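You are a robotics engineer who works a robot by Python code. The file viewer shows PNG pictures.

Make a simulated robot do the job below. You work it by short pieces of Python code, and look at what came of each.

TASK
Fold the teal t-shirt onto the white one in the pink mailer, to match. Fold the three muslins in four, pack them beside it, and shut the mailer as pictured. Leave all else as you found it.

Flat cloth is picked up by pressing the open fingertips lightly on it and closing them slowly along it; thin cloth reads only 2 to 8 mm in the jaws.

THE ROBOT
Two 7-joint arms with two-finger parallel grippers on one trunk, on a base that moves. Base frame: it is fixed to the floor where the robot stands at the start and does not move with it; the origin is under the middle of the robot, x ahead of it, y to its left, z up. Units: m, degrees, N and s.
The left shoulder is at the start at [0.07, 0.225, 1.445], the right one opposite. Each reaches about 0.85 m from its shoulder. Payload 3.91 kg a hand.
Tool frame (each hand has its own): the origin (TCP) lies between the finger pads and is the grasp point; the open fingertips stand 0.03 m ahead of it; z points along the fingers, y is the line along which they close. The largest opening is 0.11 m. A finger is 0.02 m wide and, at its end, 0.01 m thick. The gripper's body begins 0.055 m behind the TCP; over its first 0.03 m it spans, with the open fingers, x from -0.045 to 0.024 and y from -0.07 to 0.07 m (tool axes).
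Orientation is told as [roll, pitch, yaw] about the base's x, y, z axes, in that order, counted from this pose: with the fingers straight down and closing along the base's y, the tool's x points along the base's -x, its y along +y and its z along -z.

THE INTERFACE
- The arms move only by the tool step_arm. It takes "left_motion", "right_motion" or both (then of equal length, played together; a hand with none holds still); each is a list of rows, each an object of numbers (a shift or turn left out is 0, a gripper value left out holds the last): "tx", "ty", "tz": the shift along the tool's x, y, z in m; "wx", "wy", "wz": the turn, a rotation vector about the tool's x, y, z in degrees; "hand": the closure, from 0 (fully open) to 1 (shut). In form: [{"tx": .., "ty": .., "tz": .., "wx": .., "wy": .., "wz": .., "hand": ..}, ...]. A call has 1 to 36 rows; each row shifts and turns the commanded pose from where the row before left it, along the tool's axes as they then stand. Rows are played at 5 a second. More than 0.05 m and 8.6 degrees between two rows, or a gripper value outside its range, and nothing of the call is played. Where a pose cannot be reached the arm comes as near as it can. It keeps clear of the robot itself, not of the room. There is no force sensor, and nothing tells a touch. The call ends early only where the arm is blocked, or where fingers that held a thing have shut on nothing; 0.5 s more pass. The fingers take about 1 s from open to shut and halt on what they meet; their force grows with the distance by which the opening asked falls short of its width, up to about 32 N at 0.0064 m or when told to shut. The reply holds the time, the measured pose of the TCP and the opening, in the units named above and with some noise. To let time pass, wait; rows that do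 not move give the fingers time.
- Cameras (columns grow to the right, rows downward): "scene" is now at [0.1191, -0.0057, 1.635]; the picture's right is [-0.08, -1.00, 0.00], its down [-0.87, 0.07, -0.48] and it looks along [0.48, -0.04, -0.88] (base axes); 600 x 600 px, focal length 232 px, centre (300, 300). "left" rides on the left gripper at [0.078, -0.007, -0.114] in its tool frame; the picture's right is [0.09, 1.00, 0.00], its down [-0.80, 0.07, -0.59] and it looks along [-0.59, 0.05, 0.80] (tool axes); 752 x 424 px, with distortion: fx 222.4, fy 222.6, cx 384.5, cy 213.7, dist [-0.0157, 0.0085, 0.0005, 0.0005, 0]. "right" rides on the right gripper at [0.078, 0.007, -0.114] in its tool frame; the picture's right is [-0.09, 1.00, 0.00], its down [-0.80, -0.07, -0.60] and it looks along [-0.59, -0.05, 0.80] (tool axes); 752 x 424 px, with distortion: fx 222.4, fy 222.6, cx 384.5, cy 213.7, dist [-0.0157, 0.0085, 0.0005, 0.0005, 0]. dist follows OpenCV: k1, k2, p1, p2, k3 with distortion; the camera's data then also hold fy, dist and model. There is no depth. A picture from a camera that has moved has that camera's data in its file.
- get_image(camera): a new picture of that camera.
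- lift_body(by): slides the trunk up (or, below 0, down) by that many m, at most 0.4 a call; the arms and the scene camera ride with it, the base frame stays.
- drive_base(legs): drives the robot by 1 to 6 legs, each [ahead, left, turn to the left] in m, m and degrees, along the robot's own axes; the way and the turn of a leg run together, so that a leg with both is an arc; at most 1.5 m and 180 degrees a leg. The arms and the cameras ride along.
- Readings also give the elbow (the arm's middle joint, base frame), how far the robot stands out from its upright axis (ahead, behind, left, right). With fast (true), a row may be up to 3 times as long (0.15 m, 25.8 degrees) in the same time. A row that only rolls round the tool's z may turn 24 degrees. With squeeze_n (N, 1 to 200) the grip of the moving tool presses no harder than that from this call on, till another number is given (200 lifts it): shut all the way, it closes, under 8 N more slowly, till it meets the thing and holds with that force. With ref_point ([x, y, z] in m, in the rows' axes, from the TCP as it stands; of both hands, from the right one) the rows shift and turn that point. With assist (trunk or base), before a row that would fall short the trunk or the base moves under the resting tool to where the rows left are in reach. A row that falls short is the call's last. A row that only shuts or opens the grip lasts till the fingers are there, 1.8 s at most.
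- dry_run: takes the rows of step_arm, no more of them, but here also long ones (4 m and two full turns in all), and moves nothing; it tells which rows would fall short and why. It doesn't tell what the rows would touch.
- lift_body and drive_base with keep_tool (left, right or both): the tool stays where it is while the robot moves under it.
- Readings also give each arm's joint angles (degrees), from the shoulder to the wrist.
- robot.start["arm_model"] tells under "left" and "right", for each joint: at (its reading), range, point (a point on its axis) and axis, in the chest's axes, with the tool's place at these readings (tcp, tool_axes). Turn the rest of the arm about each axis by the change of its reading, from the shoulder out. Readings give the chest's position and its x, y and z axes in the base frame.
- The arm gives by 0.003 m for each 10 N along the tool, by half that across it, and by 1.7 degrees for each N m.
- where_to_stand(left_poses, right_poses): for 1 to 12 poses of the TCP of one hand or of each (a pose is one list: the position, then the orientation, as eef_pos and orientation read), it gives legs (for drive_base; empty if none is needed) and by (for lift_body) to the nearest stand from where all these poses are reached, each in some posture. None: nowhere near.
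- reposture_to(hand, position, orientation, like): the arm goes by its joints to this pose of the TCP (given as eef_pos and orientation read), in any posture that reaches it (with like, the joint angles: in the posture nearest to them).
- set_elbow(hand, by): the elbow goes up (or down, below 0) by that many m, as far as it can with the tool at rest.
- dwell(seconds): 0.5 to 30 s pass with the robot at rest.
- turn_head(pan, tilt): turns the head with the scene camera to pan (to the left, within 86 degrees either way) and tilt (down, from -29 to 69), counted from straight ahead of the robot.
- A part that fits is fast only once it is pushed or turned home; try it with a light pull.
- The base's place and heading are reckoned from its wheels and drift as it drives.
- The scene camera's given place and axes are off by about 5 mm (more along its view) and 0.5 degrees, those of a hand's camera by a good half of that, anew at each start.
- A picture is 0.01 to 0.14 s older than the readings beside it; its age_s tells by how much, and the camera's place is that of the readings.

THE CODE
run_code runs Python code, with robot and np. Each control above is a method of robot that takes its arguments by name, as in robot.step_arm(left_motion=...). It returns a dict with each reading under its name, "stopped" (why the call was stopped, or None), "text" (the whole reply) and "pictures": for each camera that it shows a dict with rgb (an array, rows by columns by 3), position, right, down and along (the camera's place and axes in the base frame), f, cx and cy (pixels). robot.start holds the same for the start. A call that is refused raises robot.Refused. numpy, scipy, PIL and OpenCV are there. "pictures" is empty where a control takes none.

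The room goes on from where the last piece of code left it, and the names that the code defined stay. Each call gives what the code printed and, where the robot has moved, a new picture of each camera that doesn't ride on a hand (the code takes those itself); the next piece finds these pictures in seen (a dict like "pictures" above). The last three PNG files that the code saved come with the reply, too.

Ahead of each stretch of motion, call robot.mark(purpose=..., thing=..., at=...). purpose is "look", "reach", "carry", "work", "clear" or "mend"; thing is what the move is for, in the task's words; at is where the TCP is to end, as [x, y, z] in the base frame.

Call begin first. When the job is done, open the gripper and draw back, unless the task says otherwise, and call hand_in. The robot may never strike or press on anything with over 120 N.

Request:
begin()

```text
The code runs in /workdir/runs/start0.
clock: 0.0
left_eef_pos: [0.4755, 0.2174, 0.9984]
left_orientation: [-0.1, 0.0, 0.2]
left_gripper_width: 0.11
left_joint angles: [10.5, -8.1, 16.4, 89.5, -55.5, -102.9, 40.1]
left_elbow: [0.143, 0.188, 1.156]
right_eef_pos: [0.3884, -0.2141, 0.9695]
right_orientation: [0.0, 0.1, 0.0]
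right_gripper_width: 0.11
right_joint angles: [-12.1, 0.3, -1.7, 107.3, -0.7, -95.1, 2.5]
right_elbow: [0.027, -0.226, 1.147]
trunk travel left (down, up): [-0.94, 0.0]
robot x, y, heading: [0.0011, -0.0021, -0.0]
stands out: [0.53, 0.26, 0.32, 0.28]
chest position: [0.002, -0.0, 1.445]
chest axes: [[1.0, 0.0, -0.0014], [0.0, 1.0, 0.0], [0.0014, 0.0, 1.0]]
head pan, tilt: [-4.8, 61.1]
at 0 s; pictures: scene
```

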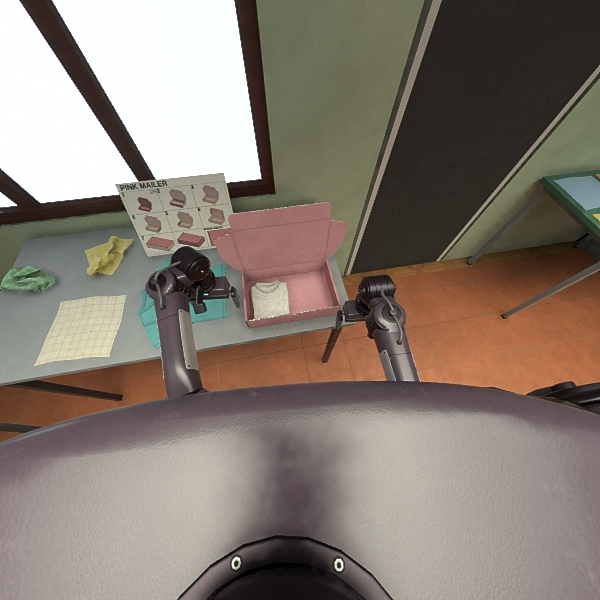

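```python
import numpy as np, cv2, os
from PIL import Image
print(robot.start.keys())
print(robot.start['arm_model'])
print(os.getcwd())
p=robot.start['pictures']['scene']
print({k:v for k,v in p.items() if k!='rgb'})
def save(rgb,name,box=None,s=1):
    im=Image.fromarray(np.asarray(rgb).astype(np.uint8))
    if box: im=im.crop(box)
    if s!=1: im=im.resize((int(im.width*s),int(im.height*s)),Image.LANCZOS)
    im.save(name)
save(p['rgb'],'a.png',(0,150,380,400),4)
L=robot.get_image(camera='left'); R=robot.get_image(camera='right')
print(L.keys()); print({k:v for k,v in L['pictures']['left'].items() if k!='rgb'})
save(L['pictures']['left']['rgb'],'l.png',s=2); save(R['pictures']['right']['rgb'],'r.png',s=2)
```

```text
dict_keys(['stopped', 'text', 'clock', 'left_eef_pos', 'left_orientation', 'left_gripper_width', 'left_joint angles', 'left_elbow', 'right_eef_pos', 'right_orientation', 'right_gripper_width', 'right_joint angles', 'right_elbow', 'trunk travel left (down, up)', 'robot x, y, heading', 'stands out', 'chest position', 'chest axes', 'head pan, tilt', 'pictures', 'arm_model'])
{'left': {'at': [10.49, -8.13, 16.4, 89.48, -55.51, -102.86, 40.1], 'range': [[-66.0, 170.0], [-23.0, 147.0], [-147.0, 147.0], [2.0, 144.0], [-84.0, 84.0], [-115.0, 115.0], [-172.0, 172.0]], 'point': [[0.068, 0.155, 0.0001], [0.068, 0.225, 0.0001], [0.0843, 0.2123, -0.0875], [0.1415, 0.1882, -0.2891], [0.4162, 0.2646, -0.2722], [0.4723, 0.2177, -0.2553], [0.4724, 0.2176, -0.3103]], 'axis': [[0.0, -1.0, 0.0], [0.983, 0.0, 0.1834], [-0.1816, 0.1415, 0.9731], [0.2527, -0.9497, 0.1852], [-0.1729, 0.144, 0.9744], [-0.6415, -0.7671, -0.0004], [-0.0022, 0.0013, 1.0]], 'slides': [False, False, False, False, False, False, False], 'tcp': [0.4727, 0.2175, -0.4453], 'tool_axes': [[-1.0, -0.0034, -0.0022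], [-0.0034, 1.0, -0.0013], [0.0022, -0.0013, -1.0]]}, 'right': {'at': [-12.08, 0.31, -1.73, 107.25, -0.71, -95.15, 2.5], 'range': [[-66.0, 170.0], [-23.0, 147.0], [-147.0, 147.0], [2.0, 144.0], [-84.0, 84.0], [-115.0, 115.0], [-172.0, 172.0]], 'point': [[0.068, -0.155, 0.0001], [0.068, -0.225, 0.0001], [0.0493, -0.2255, -0.0879], [0.0252, -0.226, -0.2975], [0.3107, -0.2172, -0.2913], [0.3853, -0.214, -0.2845], [0.3854, -0.214, -0.3395]], 'axis': [[0.0, -1.0, 0.0], [-0.9782, 0.0, 0.2079], [-0.2079, -0.0055, -0.9781], [0.0307, -0.9995, -0.0009], [0.0915, 0.0037, -0.9958], [0.043, -0.9991, 0.0002], [0.0018, -0.0001, -1.0]], 'slides': [False, False, False, False, False, False, False], 'tcp': [0.3856, -0.2141, -0.4745], 'tool_axes': [[-1.0, 0.0006, -0.0018], [0.0006, 1.0, -0.0001], [0.0018, -0.0001, -1.0]]}}
/workdir/runs/start0
{'position': array([ 0.1191, -0.0057,  1.635 ]), 'right': array([-8.330e-02, -9.965e-01,  1.000e-04]), 'down': array([-0.8732,  0.073 , -0.4818]), 'along': array([ 0.4802, -0.0402, -0.8763]), 'f': 232.1, 'cx': 300.0, 'cy': 300.0, 'age_s': 0.03}
dict_keys(['stopped', 'text', 'taken', 'pictures'])
{'position': array([0.3971, 0.2106, 1.1124]), 'right': array([-0.0921,  0.9957, -0.001 ]), 'down': array([0.8013, 0.0747, 0.5936]), 'along': array([ 0.5911,  0.0539, -0.8047]), 'f': 222.4, 'cx': 384.5, 'cy': 213.7, 'fy': 222.6, 'dist': array([-0.0157,  0.0085,  0.0005,  0.0005,  0.    ]), 'model': 'radial', 'age_s': 0.027}
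at 0 s; pictures: a.png, l.png, r.png
```

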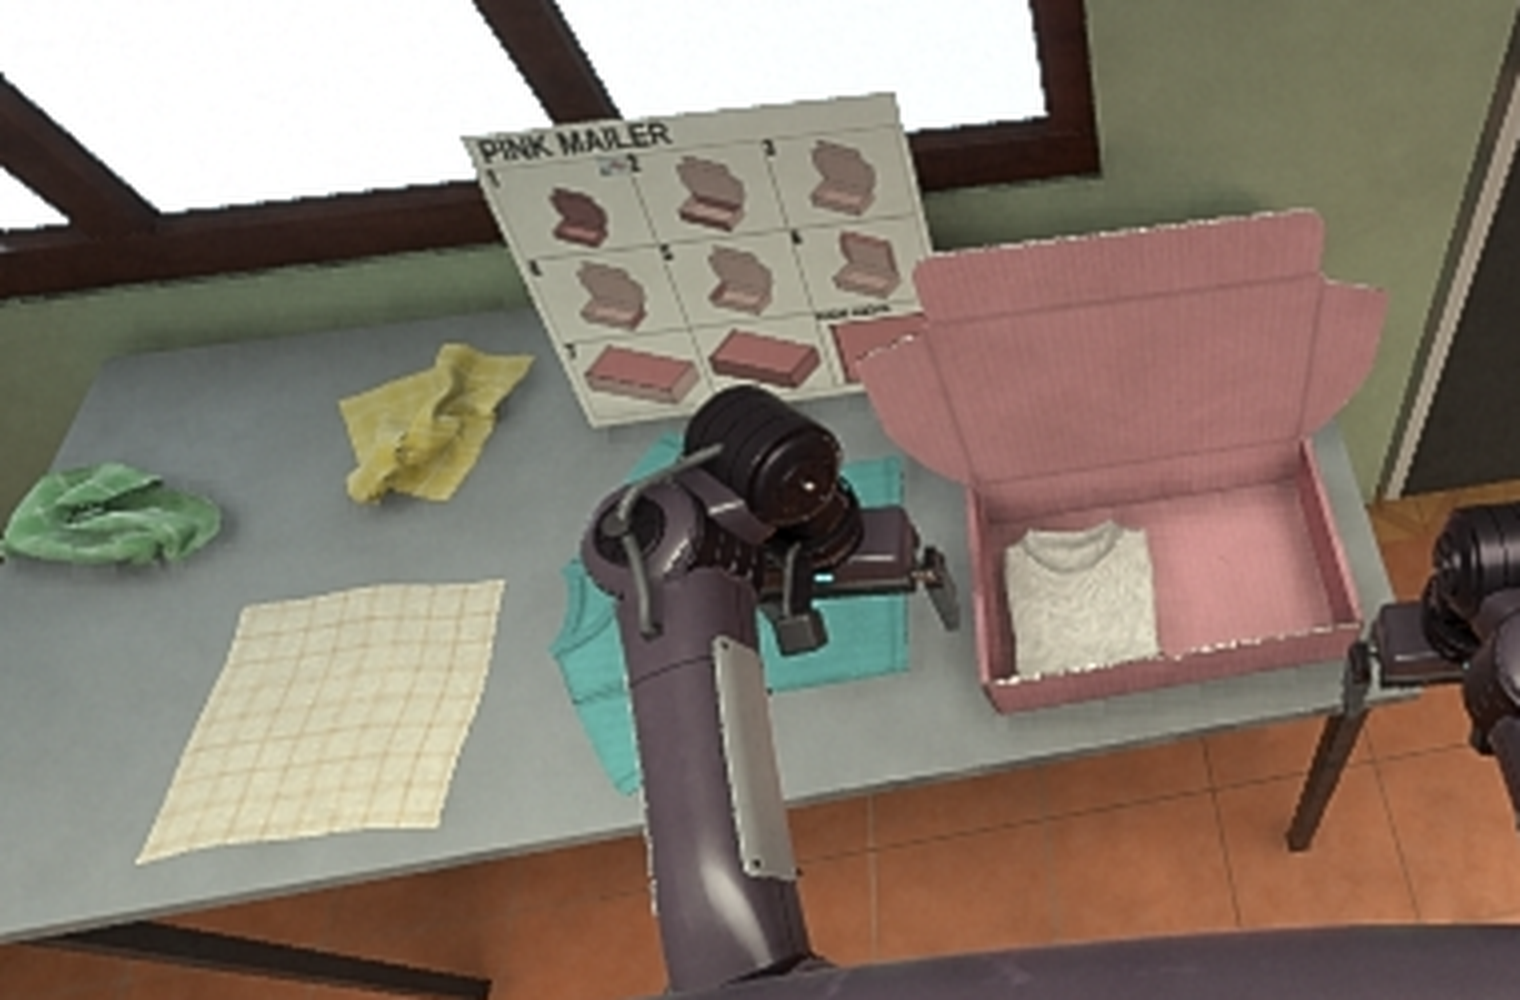

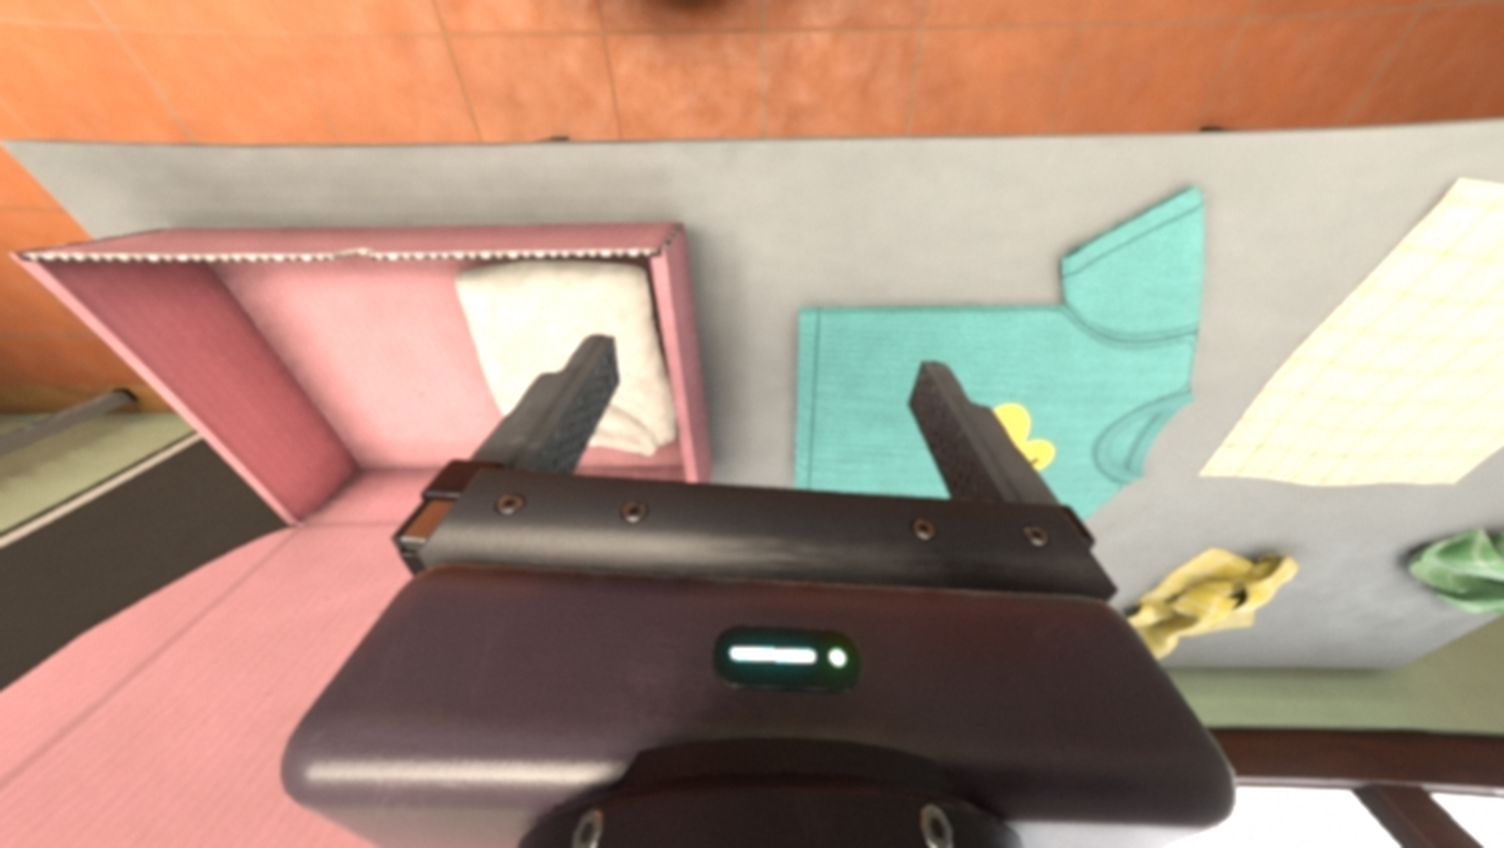

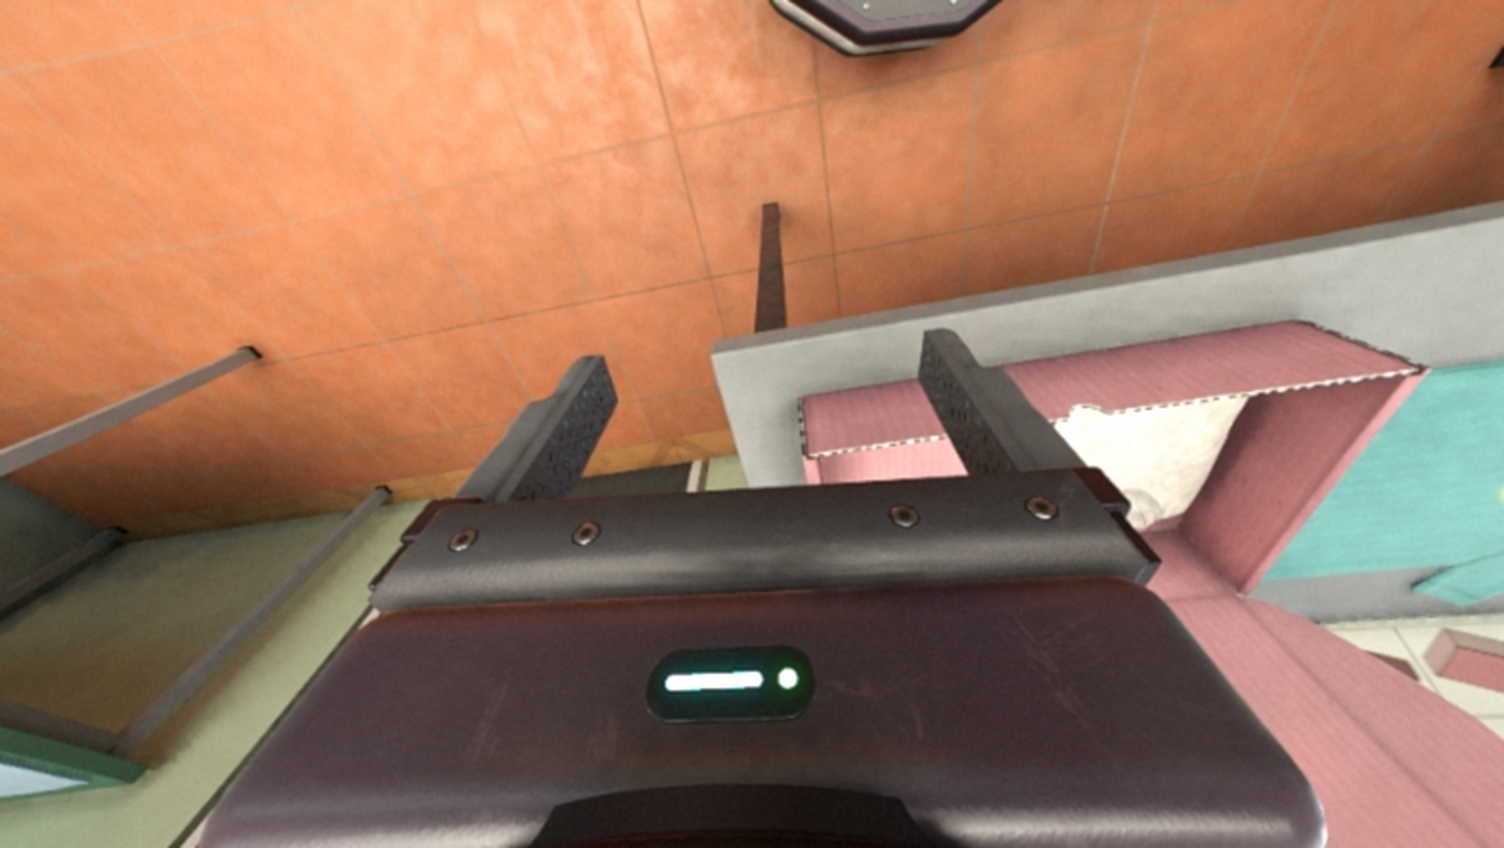

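```python
from scipy.spatial.transform import Rotation as Rot
def ray(p,u,v):
    fx=p['f']; fy=p.get('fy',fx)
    if 'dist' in p and p['dist'] is not None:
        K=np.array([[fx,0,p['cx']],[0,fy,p['cy']],[0,0,1]])
        x,y=cv2.undistortPoints(np.array([[[u,v]]],float),K,np.array(p['dist'],float))[0,0]
    else: x,y=(u-p['cx'])/fx,(v-p['cy'])/fy
    d=np.array(p['along'])+x*np.array(p['right'])+y*np.array(p['down'])
    return np.array(p['position']),d/np.linalg.norm(d)
def onz(p,u,v,z):
    o,d=ray(p,u,v); return o+d*(z-o[2])/d[2]
def tri(*obs):
    A=np.zeros((3,3));b=np.zeros(3);rs=[]
    for p,u,v in obs:
        o,d=ray(p,u,v);M=np.eye(3)-np.outer(d,d);A+=M;b+=M@o;rs.append((o,d))
    X=np.linalg.solve(A,b)
    return X.round(4),[round(float(np.linalg.norm(np.cross(X-o,d))),4) for o,d in rs]
def proj(p,X):
    X=np.atleast_2d(X)-np.array(p['position'])
    c=np.stack([X@np.array(p['right']),X@np.array(p['down']),X@np.array(p['along'])],1)
    fx=p['f']; fy=p.get('fy',fx)
    K=np.array([[fx,0,p['cx']],[0,fy,p['cy']],[0,0,1]])
    d=np.array(p['dist'],float) if 'dist' in p and p['dist'] is not None else np.zeros(5)
    uv=cv2.projectPoints(c,np.zeros(3),np.zeros(3),K,d)[0][:,0]
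    uv[c[:,2]<=0.005]=-1e4
    return uv
S0=robot.start['pictures']['scene']; L0=L['pictures']['left']; R0=R['pictures']['right']
sa=lambda u,v:(S0,u/4-.375,150+v/4-.375)
h2=lambda p,u,v:(p,u/2-.25,v/2-.25)
print('FL top',tri(sa(990,683),h2(L0,654,253),h2(R0,1424,369)))
print('FL bot',tri(sa(1003,713),h2(L0,684,224),h2(R0,1305,321)))
print('FR top',tri(sa(1360,624),h2(L0,18,256),h2(R0,804,456)))
print('FR bot',tri(h2(L0,165,229),h2(R0,802,398)))
print('hem',tri(sa(908,668),h2(L0,800,309)))
print('sleeve',tri(sa(628,795),h2(L0,1198,186)))
print('muslin near right',tri(sa(439,826),h2(L0,1460,178)))
print('muslin far right',tri(sa(504,580),h2(L0,1200,472)))
print('table corner',tri(h2(L0,5,141),h2(R0,712,352)))
print('BR top',tri(sa(1306,438),h2(L0,295,524)))
print('BL top',tri(sa(972,485),h2(R0,1243,595)))
save(S0['rgb'],'a.png',(110,165,240,265),10)
save(S0['rgb'],'b.png',(205,190,360,340),8)
```

```text
FL top (array([0.4706, 0.1551, 0.8593]), [0.0052, 0.0019, 0.0043])
FL bot (array([0.4706, 0.1586, 0.7879]), [0.0046, 0.0011, 0.0035])
FR top (array([ 0.5086, -0.1957,  0.852 ]), [0.0067, 0.0024, 0.0053])
FR bot (array([ 0.5054, -0.198 ,  0.7831]), [0.002, 0.002])
hem (array([0.5022, 0.2381, 0.8445]), [0.0022, 0.0022])
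sleeve (array([0.4194, 0.5034, 0.7823]), [0.0067, 0.0067])
muslin near right (array([0.4051, 0.6787, 0.7724]), [0.008, 0.008])
muslin far right (array([0.6913, 0.7211, 0.7442]), [0.0064, 0.0064])
table corner (array([ 0.465 , -0.2655,  0.7721]), [0.0027, 0.0027])
BR top (array([ 0.7281, -0.1686,  0.8579]), [0.0035, 0.0035])
BL top (array([0.7024, 0.1836, 0.8531]), [0.0015, 0.0015])
at 0 s; pictures: a.png, b.png
```

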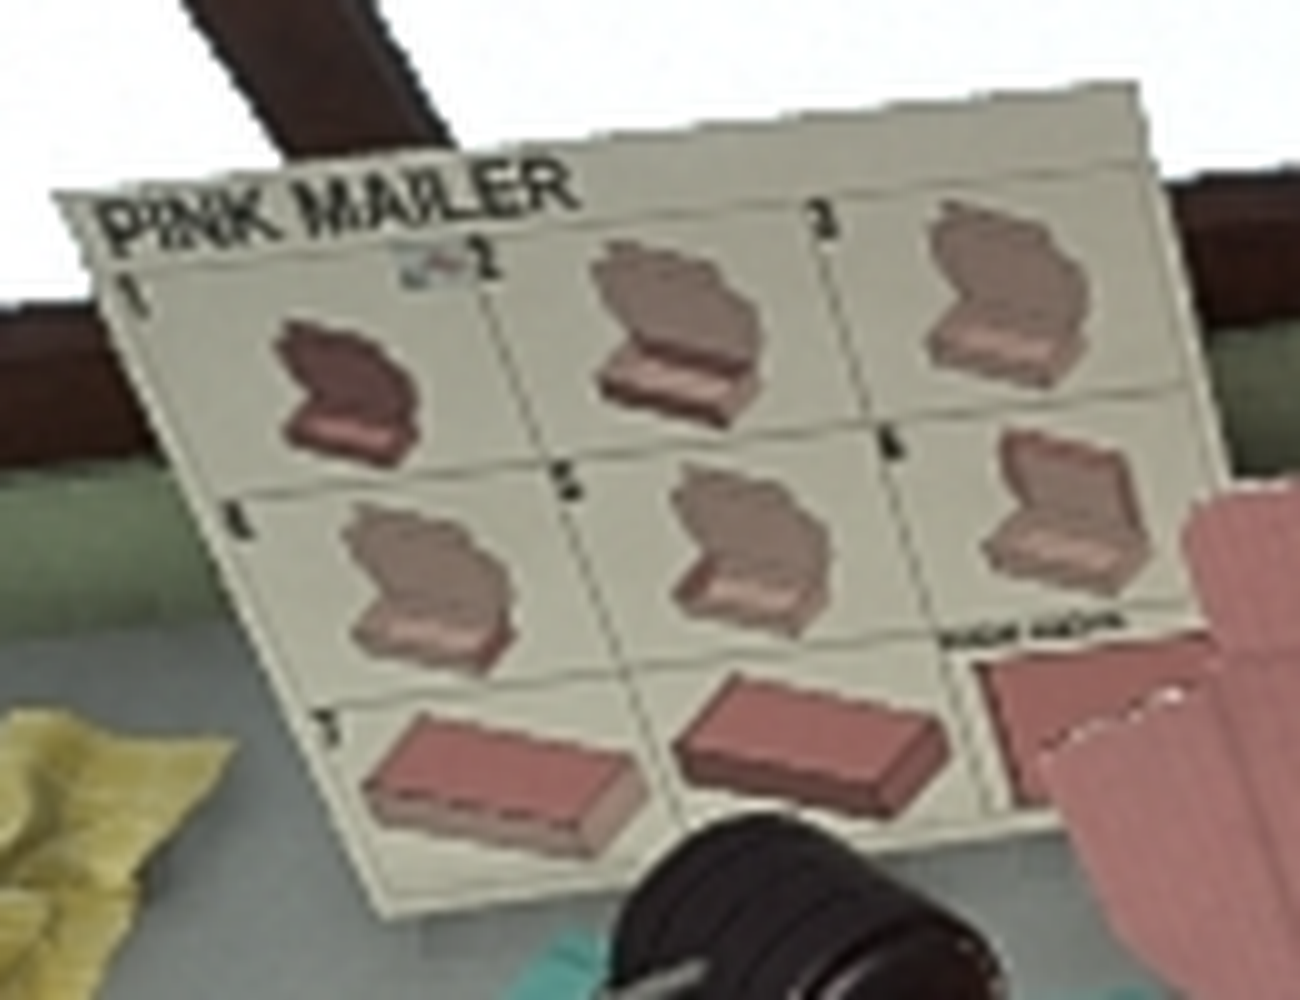

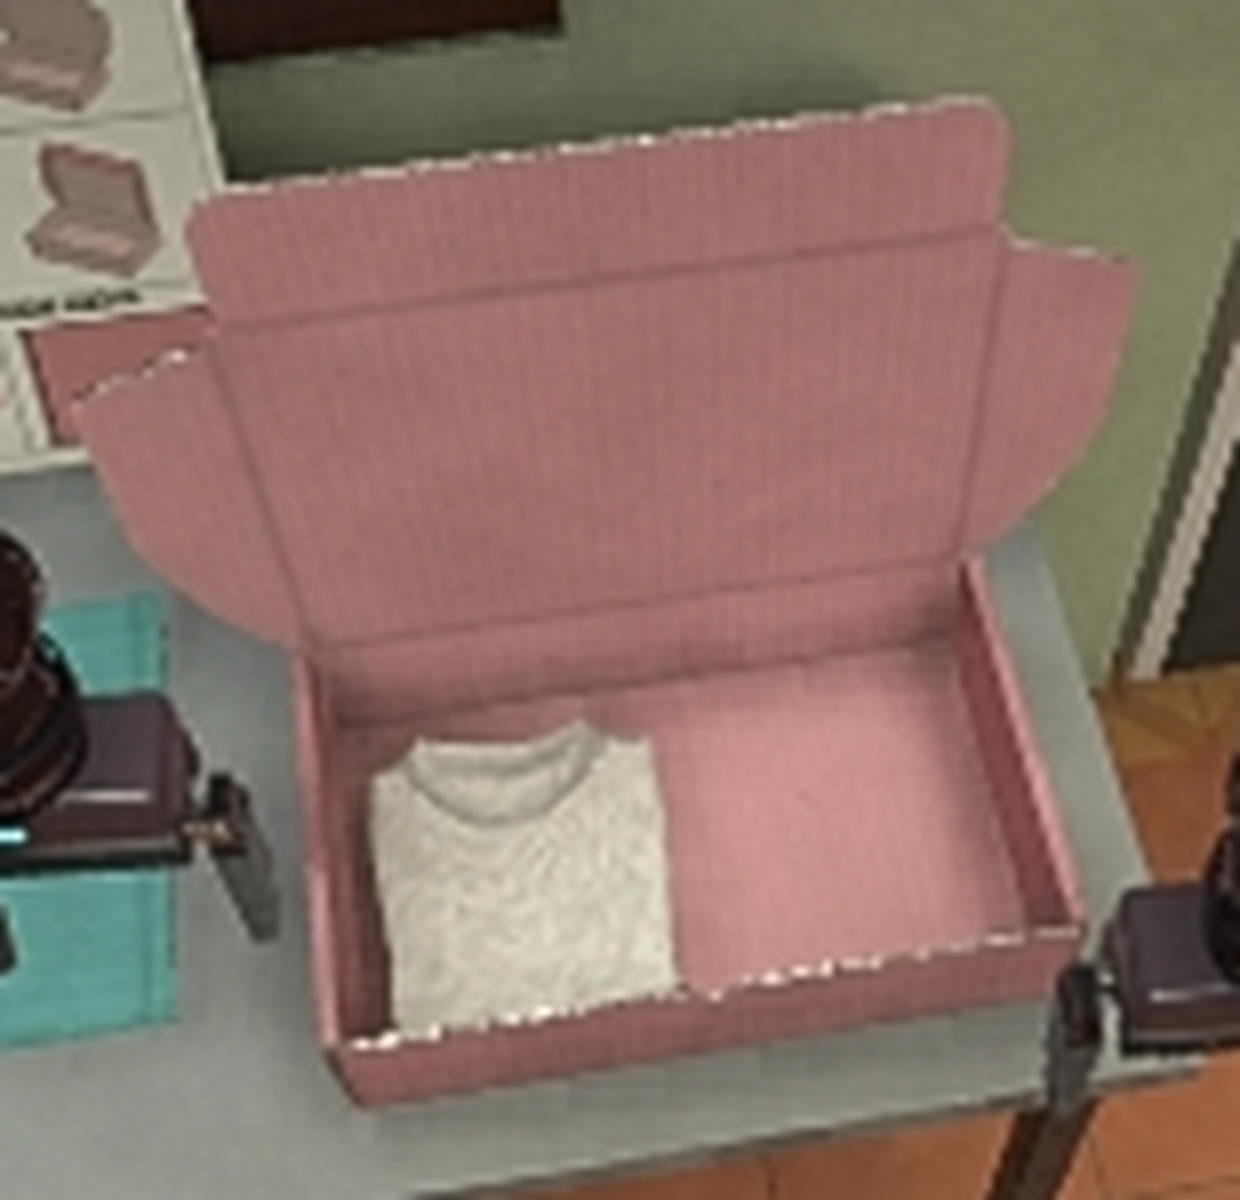

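```python
from PIL import ImageDraw
def ortho(p,z,xr,yr,res=0.001,name=None,grid=0.05,marks=None):
    xs=np.arange(xr[1],xr[0],-res); ys=np.arange(yr[1],yr[0],-res)
    X,Y=np.meshgrid(xs,ys,indexing='ij')
    P=np.stack([X.ravel(),Y.ravel(),np.full(X.size,z)],1)-np.array(p['position'])
    cz=P@np.array(p['along']); cz[cz<1e-3]=1e-3
    x=P@np.array(p['right'])/cz; y=P@np.array(p['down'])/cz
    if 'dist' in p and p['dist'] is not None:
        k1,k2,p1,p2,k3=p['dist']; r2=np.minimum(x*x+y*y,6); f=1+k1*r2+k2*r2*r2
        x,y=x*f+2*p1*x*y+p2*(r2+2*x*x),y*f+p1*(r2+2*y*y)+2*p2*x*y
    u=(x*p['f']+p['cx']).reshape(X.shape).astype(np.float32); v=(y*p.get('fy',p['f'])+p['cy']).reshape(X.shape).astype(np.float32)
    im=Image.fromarray(cv2.remap(np.asarray(p['rgb']).astype(np.uint8),np.clip(u,-10,2000),np.clip(v,-10,2000),cv2.INTER_CUBIC))
    d=ImageDraw.Draw(im,'RGBA')
    if grid:
        for gx in np.arange(np.ceil(xr[0]/grid)*grid,xr[1],grid):
            r=(xr[1]-gx)/res; d.line([(0,r),(im.width,r)],fill=(0,0,255,60)); d.text((2,r-11),'%.2f'%gx,fill=(255,0,0,255))
        for gy in np.arange(np.ceil(yr[0]/grid)*grid,yr[1],grid):
            c=(yr[1]-gy)/res; d.line([(c,0),(c,im.height)],fill=(0,0,255,60)); d.text((c+2,2),'%.2f'%gy,fill=(255,0,0,255))
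    for m in (marks or []):
        c=(yr[1]-m[1])/res; r=(xr[1]-m[0])/res; d.ellipse([c-4,r-4,c+4,r+4],outline=(255,0,0,255),width=2)
    if name: im.save(name)
    return im
ortho(S0,0.78,(0.25,1.15),(-0.35,1.45),0.0011,'a.png',0.1)
ortho(L0,0.78,(0.3,1.0),(-0.3,1.0),0.0008,'b.png')
ortho(R0,0.78,(0.3,1.0),(-0.35,0.7),0.0008,'c.png')
```

```text
at 0 s; pictures: a.png, b.png, c.png
```

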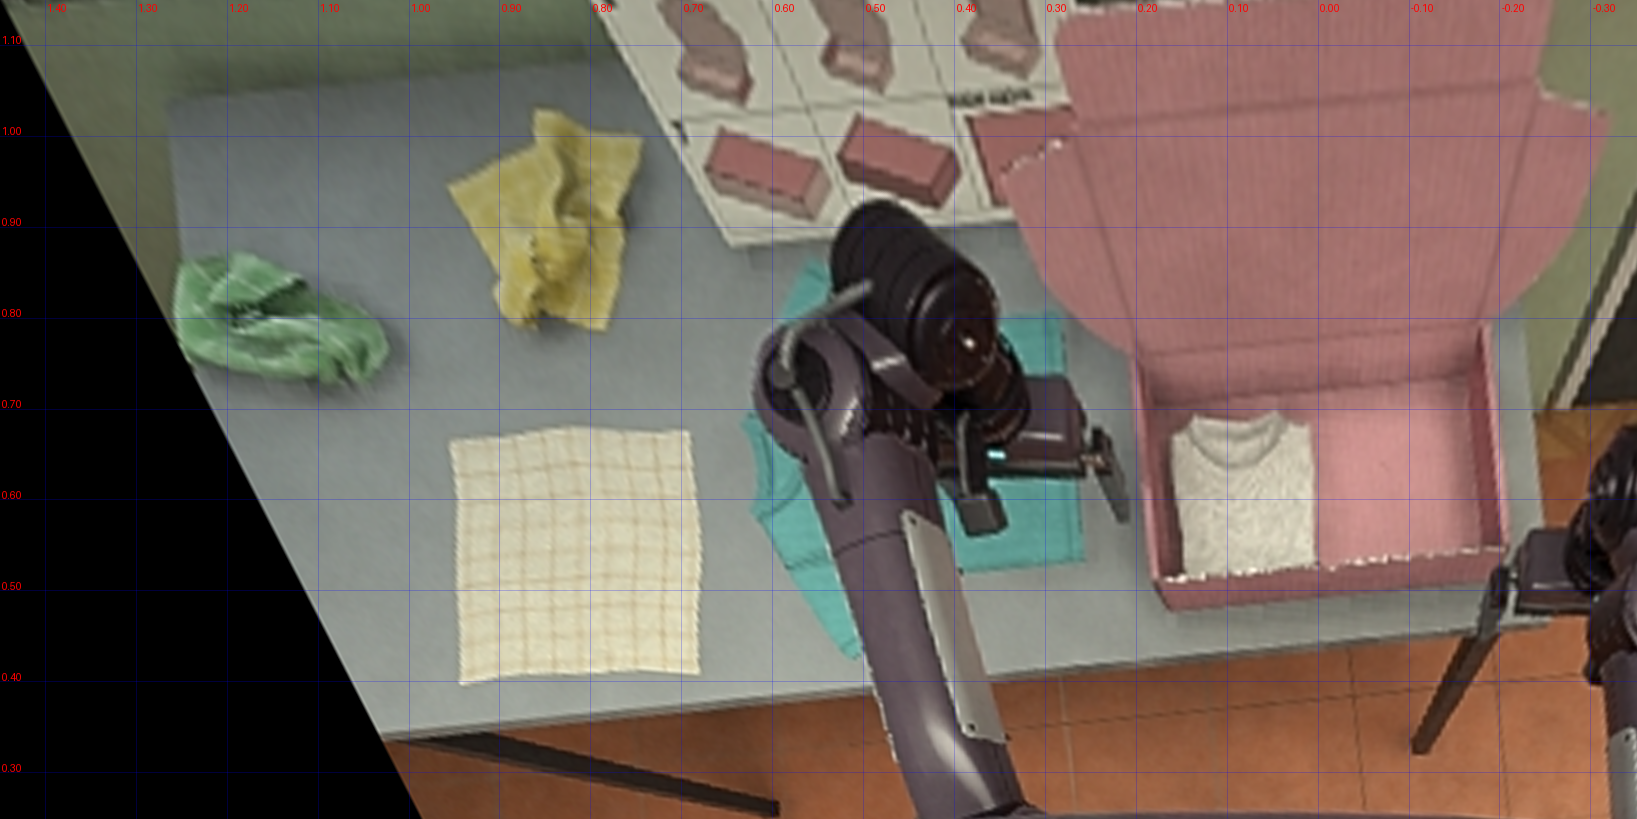

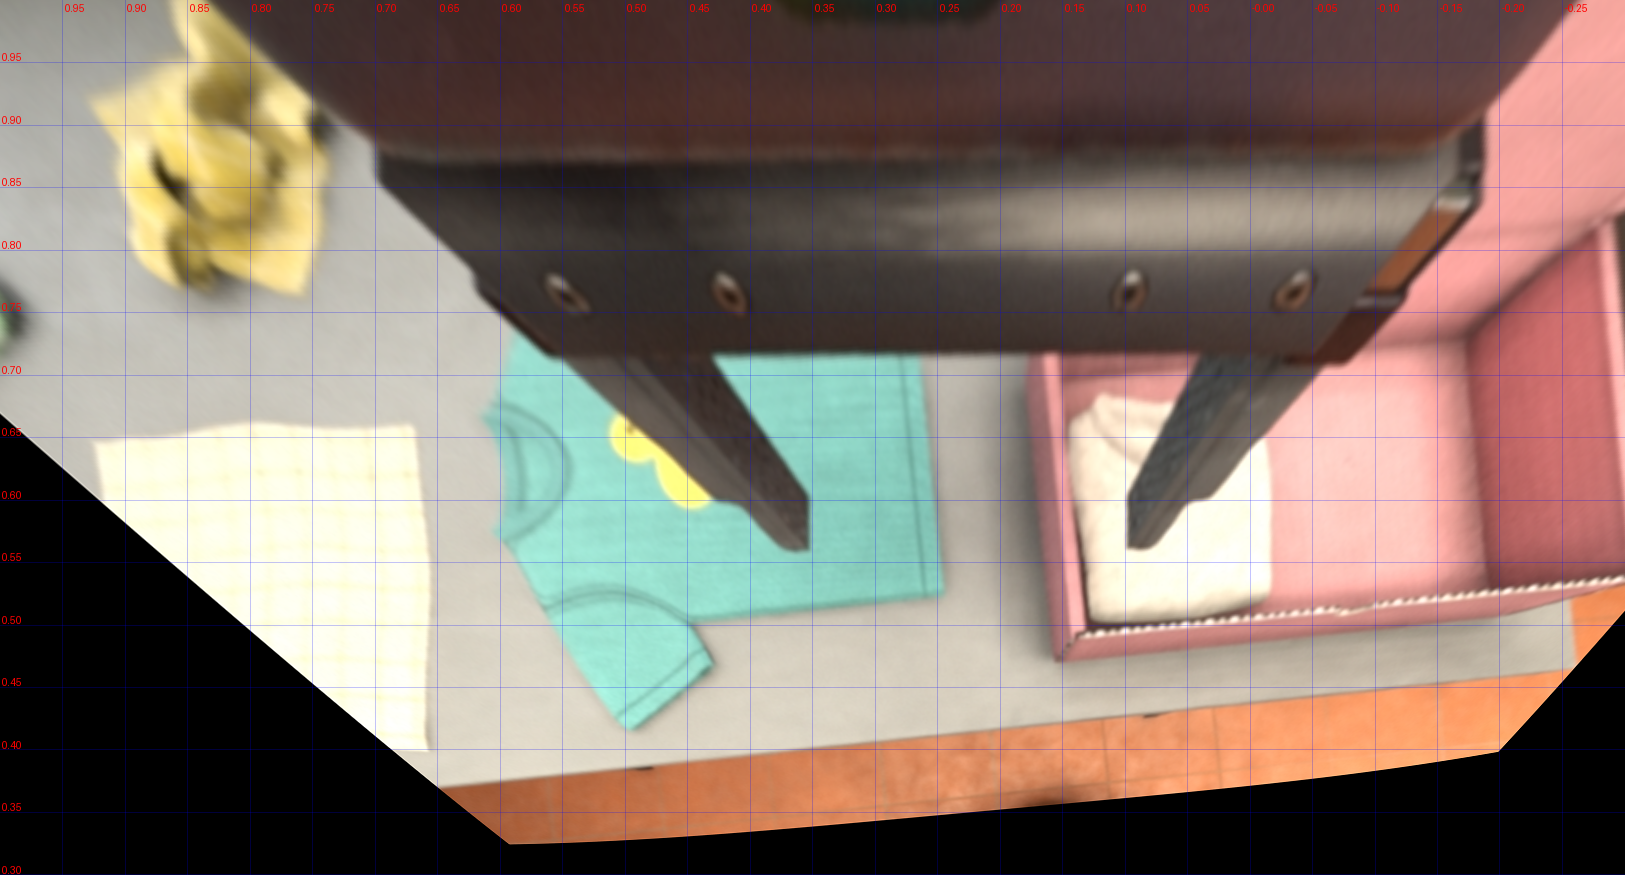

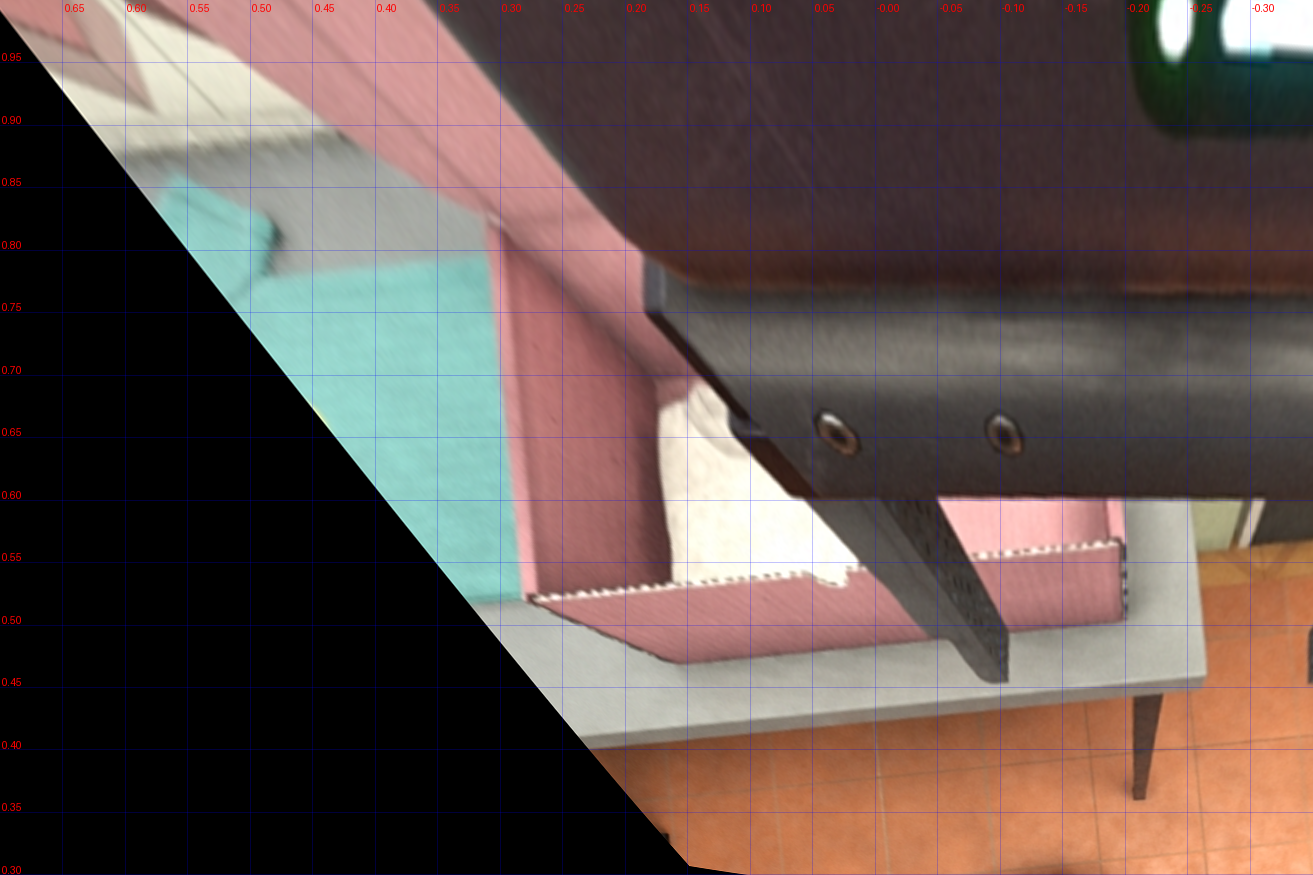

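```python
from scipy.optimize import least_squares
AM=robot.start['arm_model']
def fk(h,q,full=False):
    m=AM[h]; Rm=np.eye(3); t=np.zeros(3); pts=[]
    for i in range(7):
        ax=np.array(m['axis'][i]);ax=ax/np.linalg.norm(ax); pt=np.array(m['point'][i])
        pts.append(Rm@pt+t)
        a=np.radians(q[i]-m['at'][i]); K=np.array([[0,-ax[2],ax[1]],[ax[2],0,-ax[0]],[-ax[1],ax[0],0]])
        Ri=np.eye(3)+np.sin(a)*K+(1-np.cos(a))*K@K
        t=t+Rm@(pt-Ri@pt); Rm=Rm@Ri
    p=Rm@np.array(m['tcp'])+t; Rt=Rm@np.array(m['tool_axes']).T
    return (p,Rt,np.array(pts)) if full else (p,Rt)
RD=np.diag([-1.,1,-1])
def ori2R(o): return Rot.from_euler('xyz',o,degrees=True).as_matrix()@RD
def R2ori(Rm): return Rot.from_matrix(Rm@RD).as_euler('xyz',degrees=True)
def ik(h,p,Rt,q0=None,marg=4):
    rg=np.array(AM[h]['range']); lo=rg[:,0]+marg; hi=rg[:,1]-marg
    q0=np.clip(np.array(q0 if q0 is not None else [20,15,0,90,0,-90,0],float),lo+.1,hi-.1)
    def f(q):
        pp,RR=fk(h,q)
        return np.r_[(pp-p)*1000,Rot.from_matrix(RR@Rt.T).as_rotvec()*200,(q-q0)*0.002]
    r=least_squares(f,q0,bounds=(lo,hi),max_nfev=60)
    return r.x,np.linalg.norm(r.fun[:6])
for zc in (1.40,1.33,1.26):
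    print('chest',zc)
    for zt in (0.81,0.95,1.05,1.15):
        s=''
        for x in (0.28,0.35,0.45,0.55,0.62,0.68,0.72):
            q,e=ik('left',np.array([x,0.15,zt-zc]),ori2R([0,0,-90]))
            s+='%6.0f'%e
        print(zt,s)
print('lid')
sb=lambda u,v:(S0,205+u/8-.44,190+v/8-.44)
for nm,uv in dict(TL=(215,332),TR=(1003,232),hL=(303,648),hR=(968,555),flapL=(68,408),flapR=(1138,262),tuckL=(215,198),tuckR=(990,100)).items():
    o,d=ray(*sb(*uv)); print(nm,[ (o+d*(z-o[2])/d[2]).round(3) for z in (0.855,1.0,1.07,1.13)])
```

```text
chest 1.4
0.81      0     0     0     0    20    59    87
0.95      0     0     0     0     0     6    34
1.05      3    13    14     0     0     0    11
1.15     83    63    63    47    21     0     0
chest 1.33
0.81      0     0     0     0     0    30    57
0.95      0     0     0     0     0     0    16
1.05     58    47    49    32     6     0     1
1.15    138   108    98    80    53     9     0
chest 1.26
0.81      0     0     0     0     0     6    34
0.95     33    32    34    17     0     0     4
1.05    115    88    83    66    39     0     0
1.15    188   153   131   110    81     0     0
lid
TL [array([0.932, 0.242, 0.855]), array([0.781, 0.196, 1.   ]), array([0.708, 0.173, 1.07 ]), array([0.645, 0.154, 1.13 ])]
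TR [array([ 0.975, -0.22 ,  0.855]), array([ 0.816, -0.18 ,  1.   ]), array([ 0.739, -0.161,  1.07 ]), array([ 0.673, -0.144,  1.13 ])]
hL [array([0.704, 0.183, 0.855]), array([0.596, 0.148, 1.   ]), array([0.543, 0.131, 1.07 ]), array([0.498, 0.117, 1.13 ])]
hR [array([ 0.736, -0.166,  0.855]), array([ 0.621, -0.136,  1.   ]), array([ 0.566, -0.122,  1.07 ]), array([ 0.518, -0.11 ,  1.13 ])]
flapL [array([0.881, 0.32 , 0.855]), array([0.739, 0.259, 1.   ]), array([0.671, 0.23 , 1.07 ]), array([0.612, 0.205, 1.13 ])]
flapR [array([ 0.943, -0.295,  0.855]), array([ 0.79 , -0.242,  1.   ]), array([ 0.716, -0.216,  1.07 ]), array([ 0.653, -0.193,  1.13 ])]
tuckL [array([1.043, 0.248, 0.855]), array([0.871, 0.201, 1.   ]), array([0.788, 0.178, 1.07 ]), array([0.717, 0.159, 1.13 ])]
tuckR [array([ 1.091, -0.229,  0.855]), array([ 0.91 , -0.187,  1.   ]), array([ 0.823, -0.167,  1.07 ]), array([ 0.748, -0.15 ,  1.13 ])]
at 0 s; pictures: none, as the robot has not moved
```

```python
def RR(yaw=0,fwd=0,side=0,head=0):
    # yaw about vertical, then lean: fwd>0 fingers point ahead, side>0 fingers point to the left; head = frame heading
    return Rot.from_euler('z',head,degrees=True).as_matrix()@Rot.from_euler('y',-fwd,degrees=True).as_matrix()@Rot.from_euler('x',side,degrees=True).as_matrix()@Rot.from_euler('z',yaw,degrees=True).as_matrix()@RD
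print(RR(0,30,0)[:,2],RR(0,0,30)[:,2])
def test(h,tip,Rm,zc,q0=None):
    p=np.array(tip)-0.03*Rm[:,2]-[0,0,zc]
    return ik(h,p,Rm,q0)
for zc in (1.445,1.38):
  for nm,h,yaw,tip,sg in [('Lhigh','left',-90,(0.37,0.08,1.21),-1),('Rhigh','right',-90,(0.37,-0.19,1.135),1),('Lfar','left',-90,(0.67,0.08,0.90),-1),('Rfar','right',-90,(0.67,-0.19,0.83),1),('Rend','right',-90,(0.57,-0.19,0.79),1)]:
    print(zc,nm)
    for side in (0,30,50):
        print('  side',side,[ (fwd,int(test(h,tip,RR(yaw,fwd,sg*side),zc)[1])) for fwd in (0,20,40,60)])
```

```text
[ 0.5        0.        -0.8660254] [ 0.         0.5       -0.8660254]
1.445 Lhigh
  side 0 [(0, 86), (20, 38), (40, 29), (60, 30)]
  side 30 [(0, 65), (20, 29), (40, 43), (60, 50)]
  side 50 [(0, 79), (20, 49), (40, 4), (60, 6)]
1.445 Rhigh
  side 0 [(0, 47), (20, 4), (40, 35), (60, 18)]
  side 30 [(0, 63), (20, 21), (40, 8), (60, 62)]
  side 50 [(0, 101), (20, 79), (40, 74), (60, 93)]
1.445 Lfar
  side 0 [(0, 29), (20, 0), (40, 0), (60, 0)]
  side 30 [(0, 29), (20, 0), (40, 0), (60, 0)]
  side 50 [(0, 48), (20, 23), (40, 9), (60, 11)]
1.445 Rfar
  side 0 [(0, 47), (20, 5), (40, 0), (60, 0)]
  side 30 [(0, 61), (20, 28), (40, 12), (60, 18)]
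  side 50 [(0, 88), (20, 66), (40, 55), (60, 59)]
1.445 Rend
  side 0 [(0, 3), (20, 0), (40, 0), (60, 0)]
  side 30 [(0, 21), (20, 0), (40, 0), (60, 0)]
  side 50 [(0, 52), (20, 33), (40, 27), (60, 37)]
1.38 Lhigh
  side 0 [(0, 121), (20, 78), (40, 62), (60, 63)]
  side 30 [(0, 98), (20, 65), (40, 64), (60, 84)]
  side 50 [(0, 103), (20, 77), (40, 65), (60, 35)]
1.38 Rhigh
  side 0 [(0, 82), (20, 47), (40, 62), (60, 66)]
  side 30 [(0, 91), (20, 56), (40, 48), (60, 63)]
  side 50 [(0, 119), (20, 94), (40, 83), (60, 92)]
1.38 Lfar
  side 0 [(0, 7), (20, 0), (40, 0), (60, 0)]
  side 30 [(0, 5), (20, 0), (40, 0), (60, 0)]
  side 50 [(0, 22), (20, 0), (40, 0), (60, 0)]
1.38 Rfar
  side 0 [(0, 20), (20, 0), (40, 0), (60, 0)]
  side 30 [(0, 33), (20, 0), (40, 0), (60, 0)]
  side 50 [(0, 58), (20, 34), (40, 21), (60, 23)]
1.38 Rend
  side 0 [(0, 0), (20, 0), (40, 0), (60, 0)]
  side 30 [(0, 0), (20, 0), (40, 0), (60, 0)]
  side 50 [(0, 18), (20, 0), (40, 0), (60, 0)]
at 0 s; pictures: none, as the robot has not moved
```

```python
seeds=[[20,15,0,90,0,-90,0],[30,60,-40,100,30,-80,0],[30,60,40,100,-30,-80,0],[60,10,0,50,0,-100,0]]
def best(h,tip,Rm,zc):
    b=(None,1e9)
    for s in seeds:
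        r=test(h,tip,Rm,zc,s)
        if r[1]<b[1]: b=r
        if b[1]<1: break
    return b
zc=1.445
for h,yaw,y,z,sg in [('left',-90,0.08,1.21,-1),('right',-90,-0.19,1.135,1),('right',90,-0.19,1.135,1)]:
    print(h,yaw)
    for x in (0.42,0.47,0.52,0.57):
        print('  x',x,[[int(best(h,(x,y,z),RR(yaw,fwd,sg*side),zc)[1]) for fwd in (20,35,50,65)] for side in (0,25)])
for zc in (1.445,1.35):
  for h,yaw,y,z,sg in [('left',-90,0.08,0.9,-1),('right',-90,-0.19,0.83,1),('right',90,-0.19,0.83,1)]:
    print(zc,h,yaw)
    for x in (0.70,0.75,0.80):
        print('  x',x,[int(best(h,(x,y,z),RR(yaw,fwd,0),zc)[1]) for fwd in (20,35,50,65)])
```

```text
left -90
  x 0.42 [[31, 0, 1, 0], [12, 0, 20, 25]]
  x 0.47 [[25, 0, 0, 0], [10, 0, 0, 0]]
  x 0.52 [[16, 0, 0, 0], [5, 0, 0, 0]]
  x 0.57 [[4, 0, 0, 0], [0, 0, 0, 0]]
right -90
  x 0.42 [[0, 0, 10, 0], [9, 0, 27, 0]]
  x 0.47 [[0, 0, 0, 0], [5, 0, 26, 0]]
  x 0.52 [[0, 0, 0, 0], [0, 0, 0, 0]]
  x 0.57 [[0, 0, 0, 0], [0, 0, 0, 0]]
right 90
  x 0.42 [[0, 0, 10, 0], [0, 0, 0, 0]]
  x 0.47 [[0, 0, 0, 0], [0, 0, 0, 0]]
  x 0.52 [[0, 0, 0, 0], [0, 0, 0, 0]]
  x 0.57 [[0, 0, 0, 0], [0, 0, 0, 0]]
1.445 left -90
  x 0.7 [5, 0, 0, 0]
  x 0.75 [41, 18, 7, 15]
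  x 0.8 [79, 56, 46, 50]
1.445 right -90
  x 0.7 [27, 6, 2, 16]
  x 0.75 [63, 44, 38, 48]
  x 0.8 [101, 82, 75, 82]
1.445 right 90
  x 0.7 [26, 6, 2, 16]
  x 0.75 [63, 44, 38, 48]
  x 0.8 [101, 82, 75, 82]
1.35 left -90
  x 0.7 [0, 0, 0, 0]
  x 0.75 [6, 0, 0, 0]
  x 0.8 [44, 15, 0, 0]
1.35 right -90
  x 0.7 [0, 0, 0, 0]
  x 0.75 [19, 0, 0, 0]
  x 0.8 [57, 32, 18, 21]
1.35 right 90
  x 0.7 [0, 0, 0, 0]
  x 0.75 [19, 0, 0, 0]
  x 0.8 [57, 32, 18, 21]
at 0 s; pictures: none, as the robot has not moved
```

```python
TH=5.7
ea=np.array([np.cos(np.radians(TH)),np.sin(np.radians(TH)),0]); eb=np.array([-ea[1],ea[0],0]); P0=np.array([0.434,0,0])
def T2B(a,b,z): return P0+a*ea+b*eb+np.array([0,0,z])
def B2T(P): P=np.asarray(P,float)-P0; return np.array([P@ea,P@eb,P[2]])
robot.mark(purpose='reach',thing='teal t-shirt',at=T2B(0.03,0.23,0.97).tolist())
r=robot.drive_base(legs=[[0.051,0.402,5.7]])
print(r['text'])
def pics():
    return {c:robot.get_image(camera=c)['pictures'][c] for c in ('scene','left','right')}
PP=pics(); P1=PP
save(PP['left']['rgb'],'l.png',s=2); save(PP['right']['rgb'],'r.png',s=2)
ortho(PP['scene'],0.78,(0.25,1.15),(-0.35,1.45),0.0011,'a.png',0.1)
```

```text
clock: 2.8
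left_eef_pos: [0.4863, 0.6668, 0.999]
left_orientation: [0.0, 0.1, 4.9]
left_gripper_width: 0.11
left_joint angles: [10.4, -8.3, 16.5, 89.6, -55.5, -103.0, 40.0]
left_elbow: [0.158, 0.611, 1.156]
right_eef_pos: [0.4356, 0.2295, 0.9692]
right_orientation: [0.1, 0.1, 4.7]
right_gripper_width: 0.11
right_joint angles: [-12.1, 0.3, -1.7, 107.3, -0.7, -95.2, 2.5]
right_elbow: [0.076, 0.189, 1.147]
trunk travel left (down, up): [-0.94, 0.0]
robot x, y, heading: [0.0327, 0.4127, 4.9]
stands out: [0.53, 0.26, 0.32, 0.29]
chest position: [0.033, 0.4104, 1.445]
chest axes: [[0.9965, 0.0831, -0.0012], [-0.0831, 0.9965, 0.0014], [0.0013, -0.0013, 1.0]]
head pan, tilt: [-4.8, 61.1]
at 3 s; pictures: scene, l.png, r.png, a.png
```

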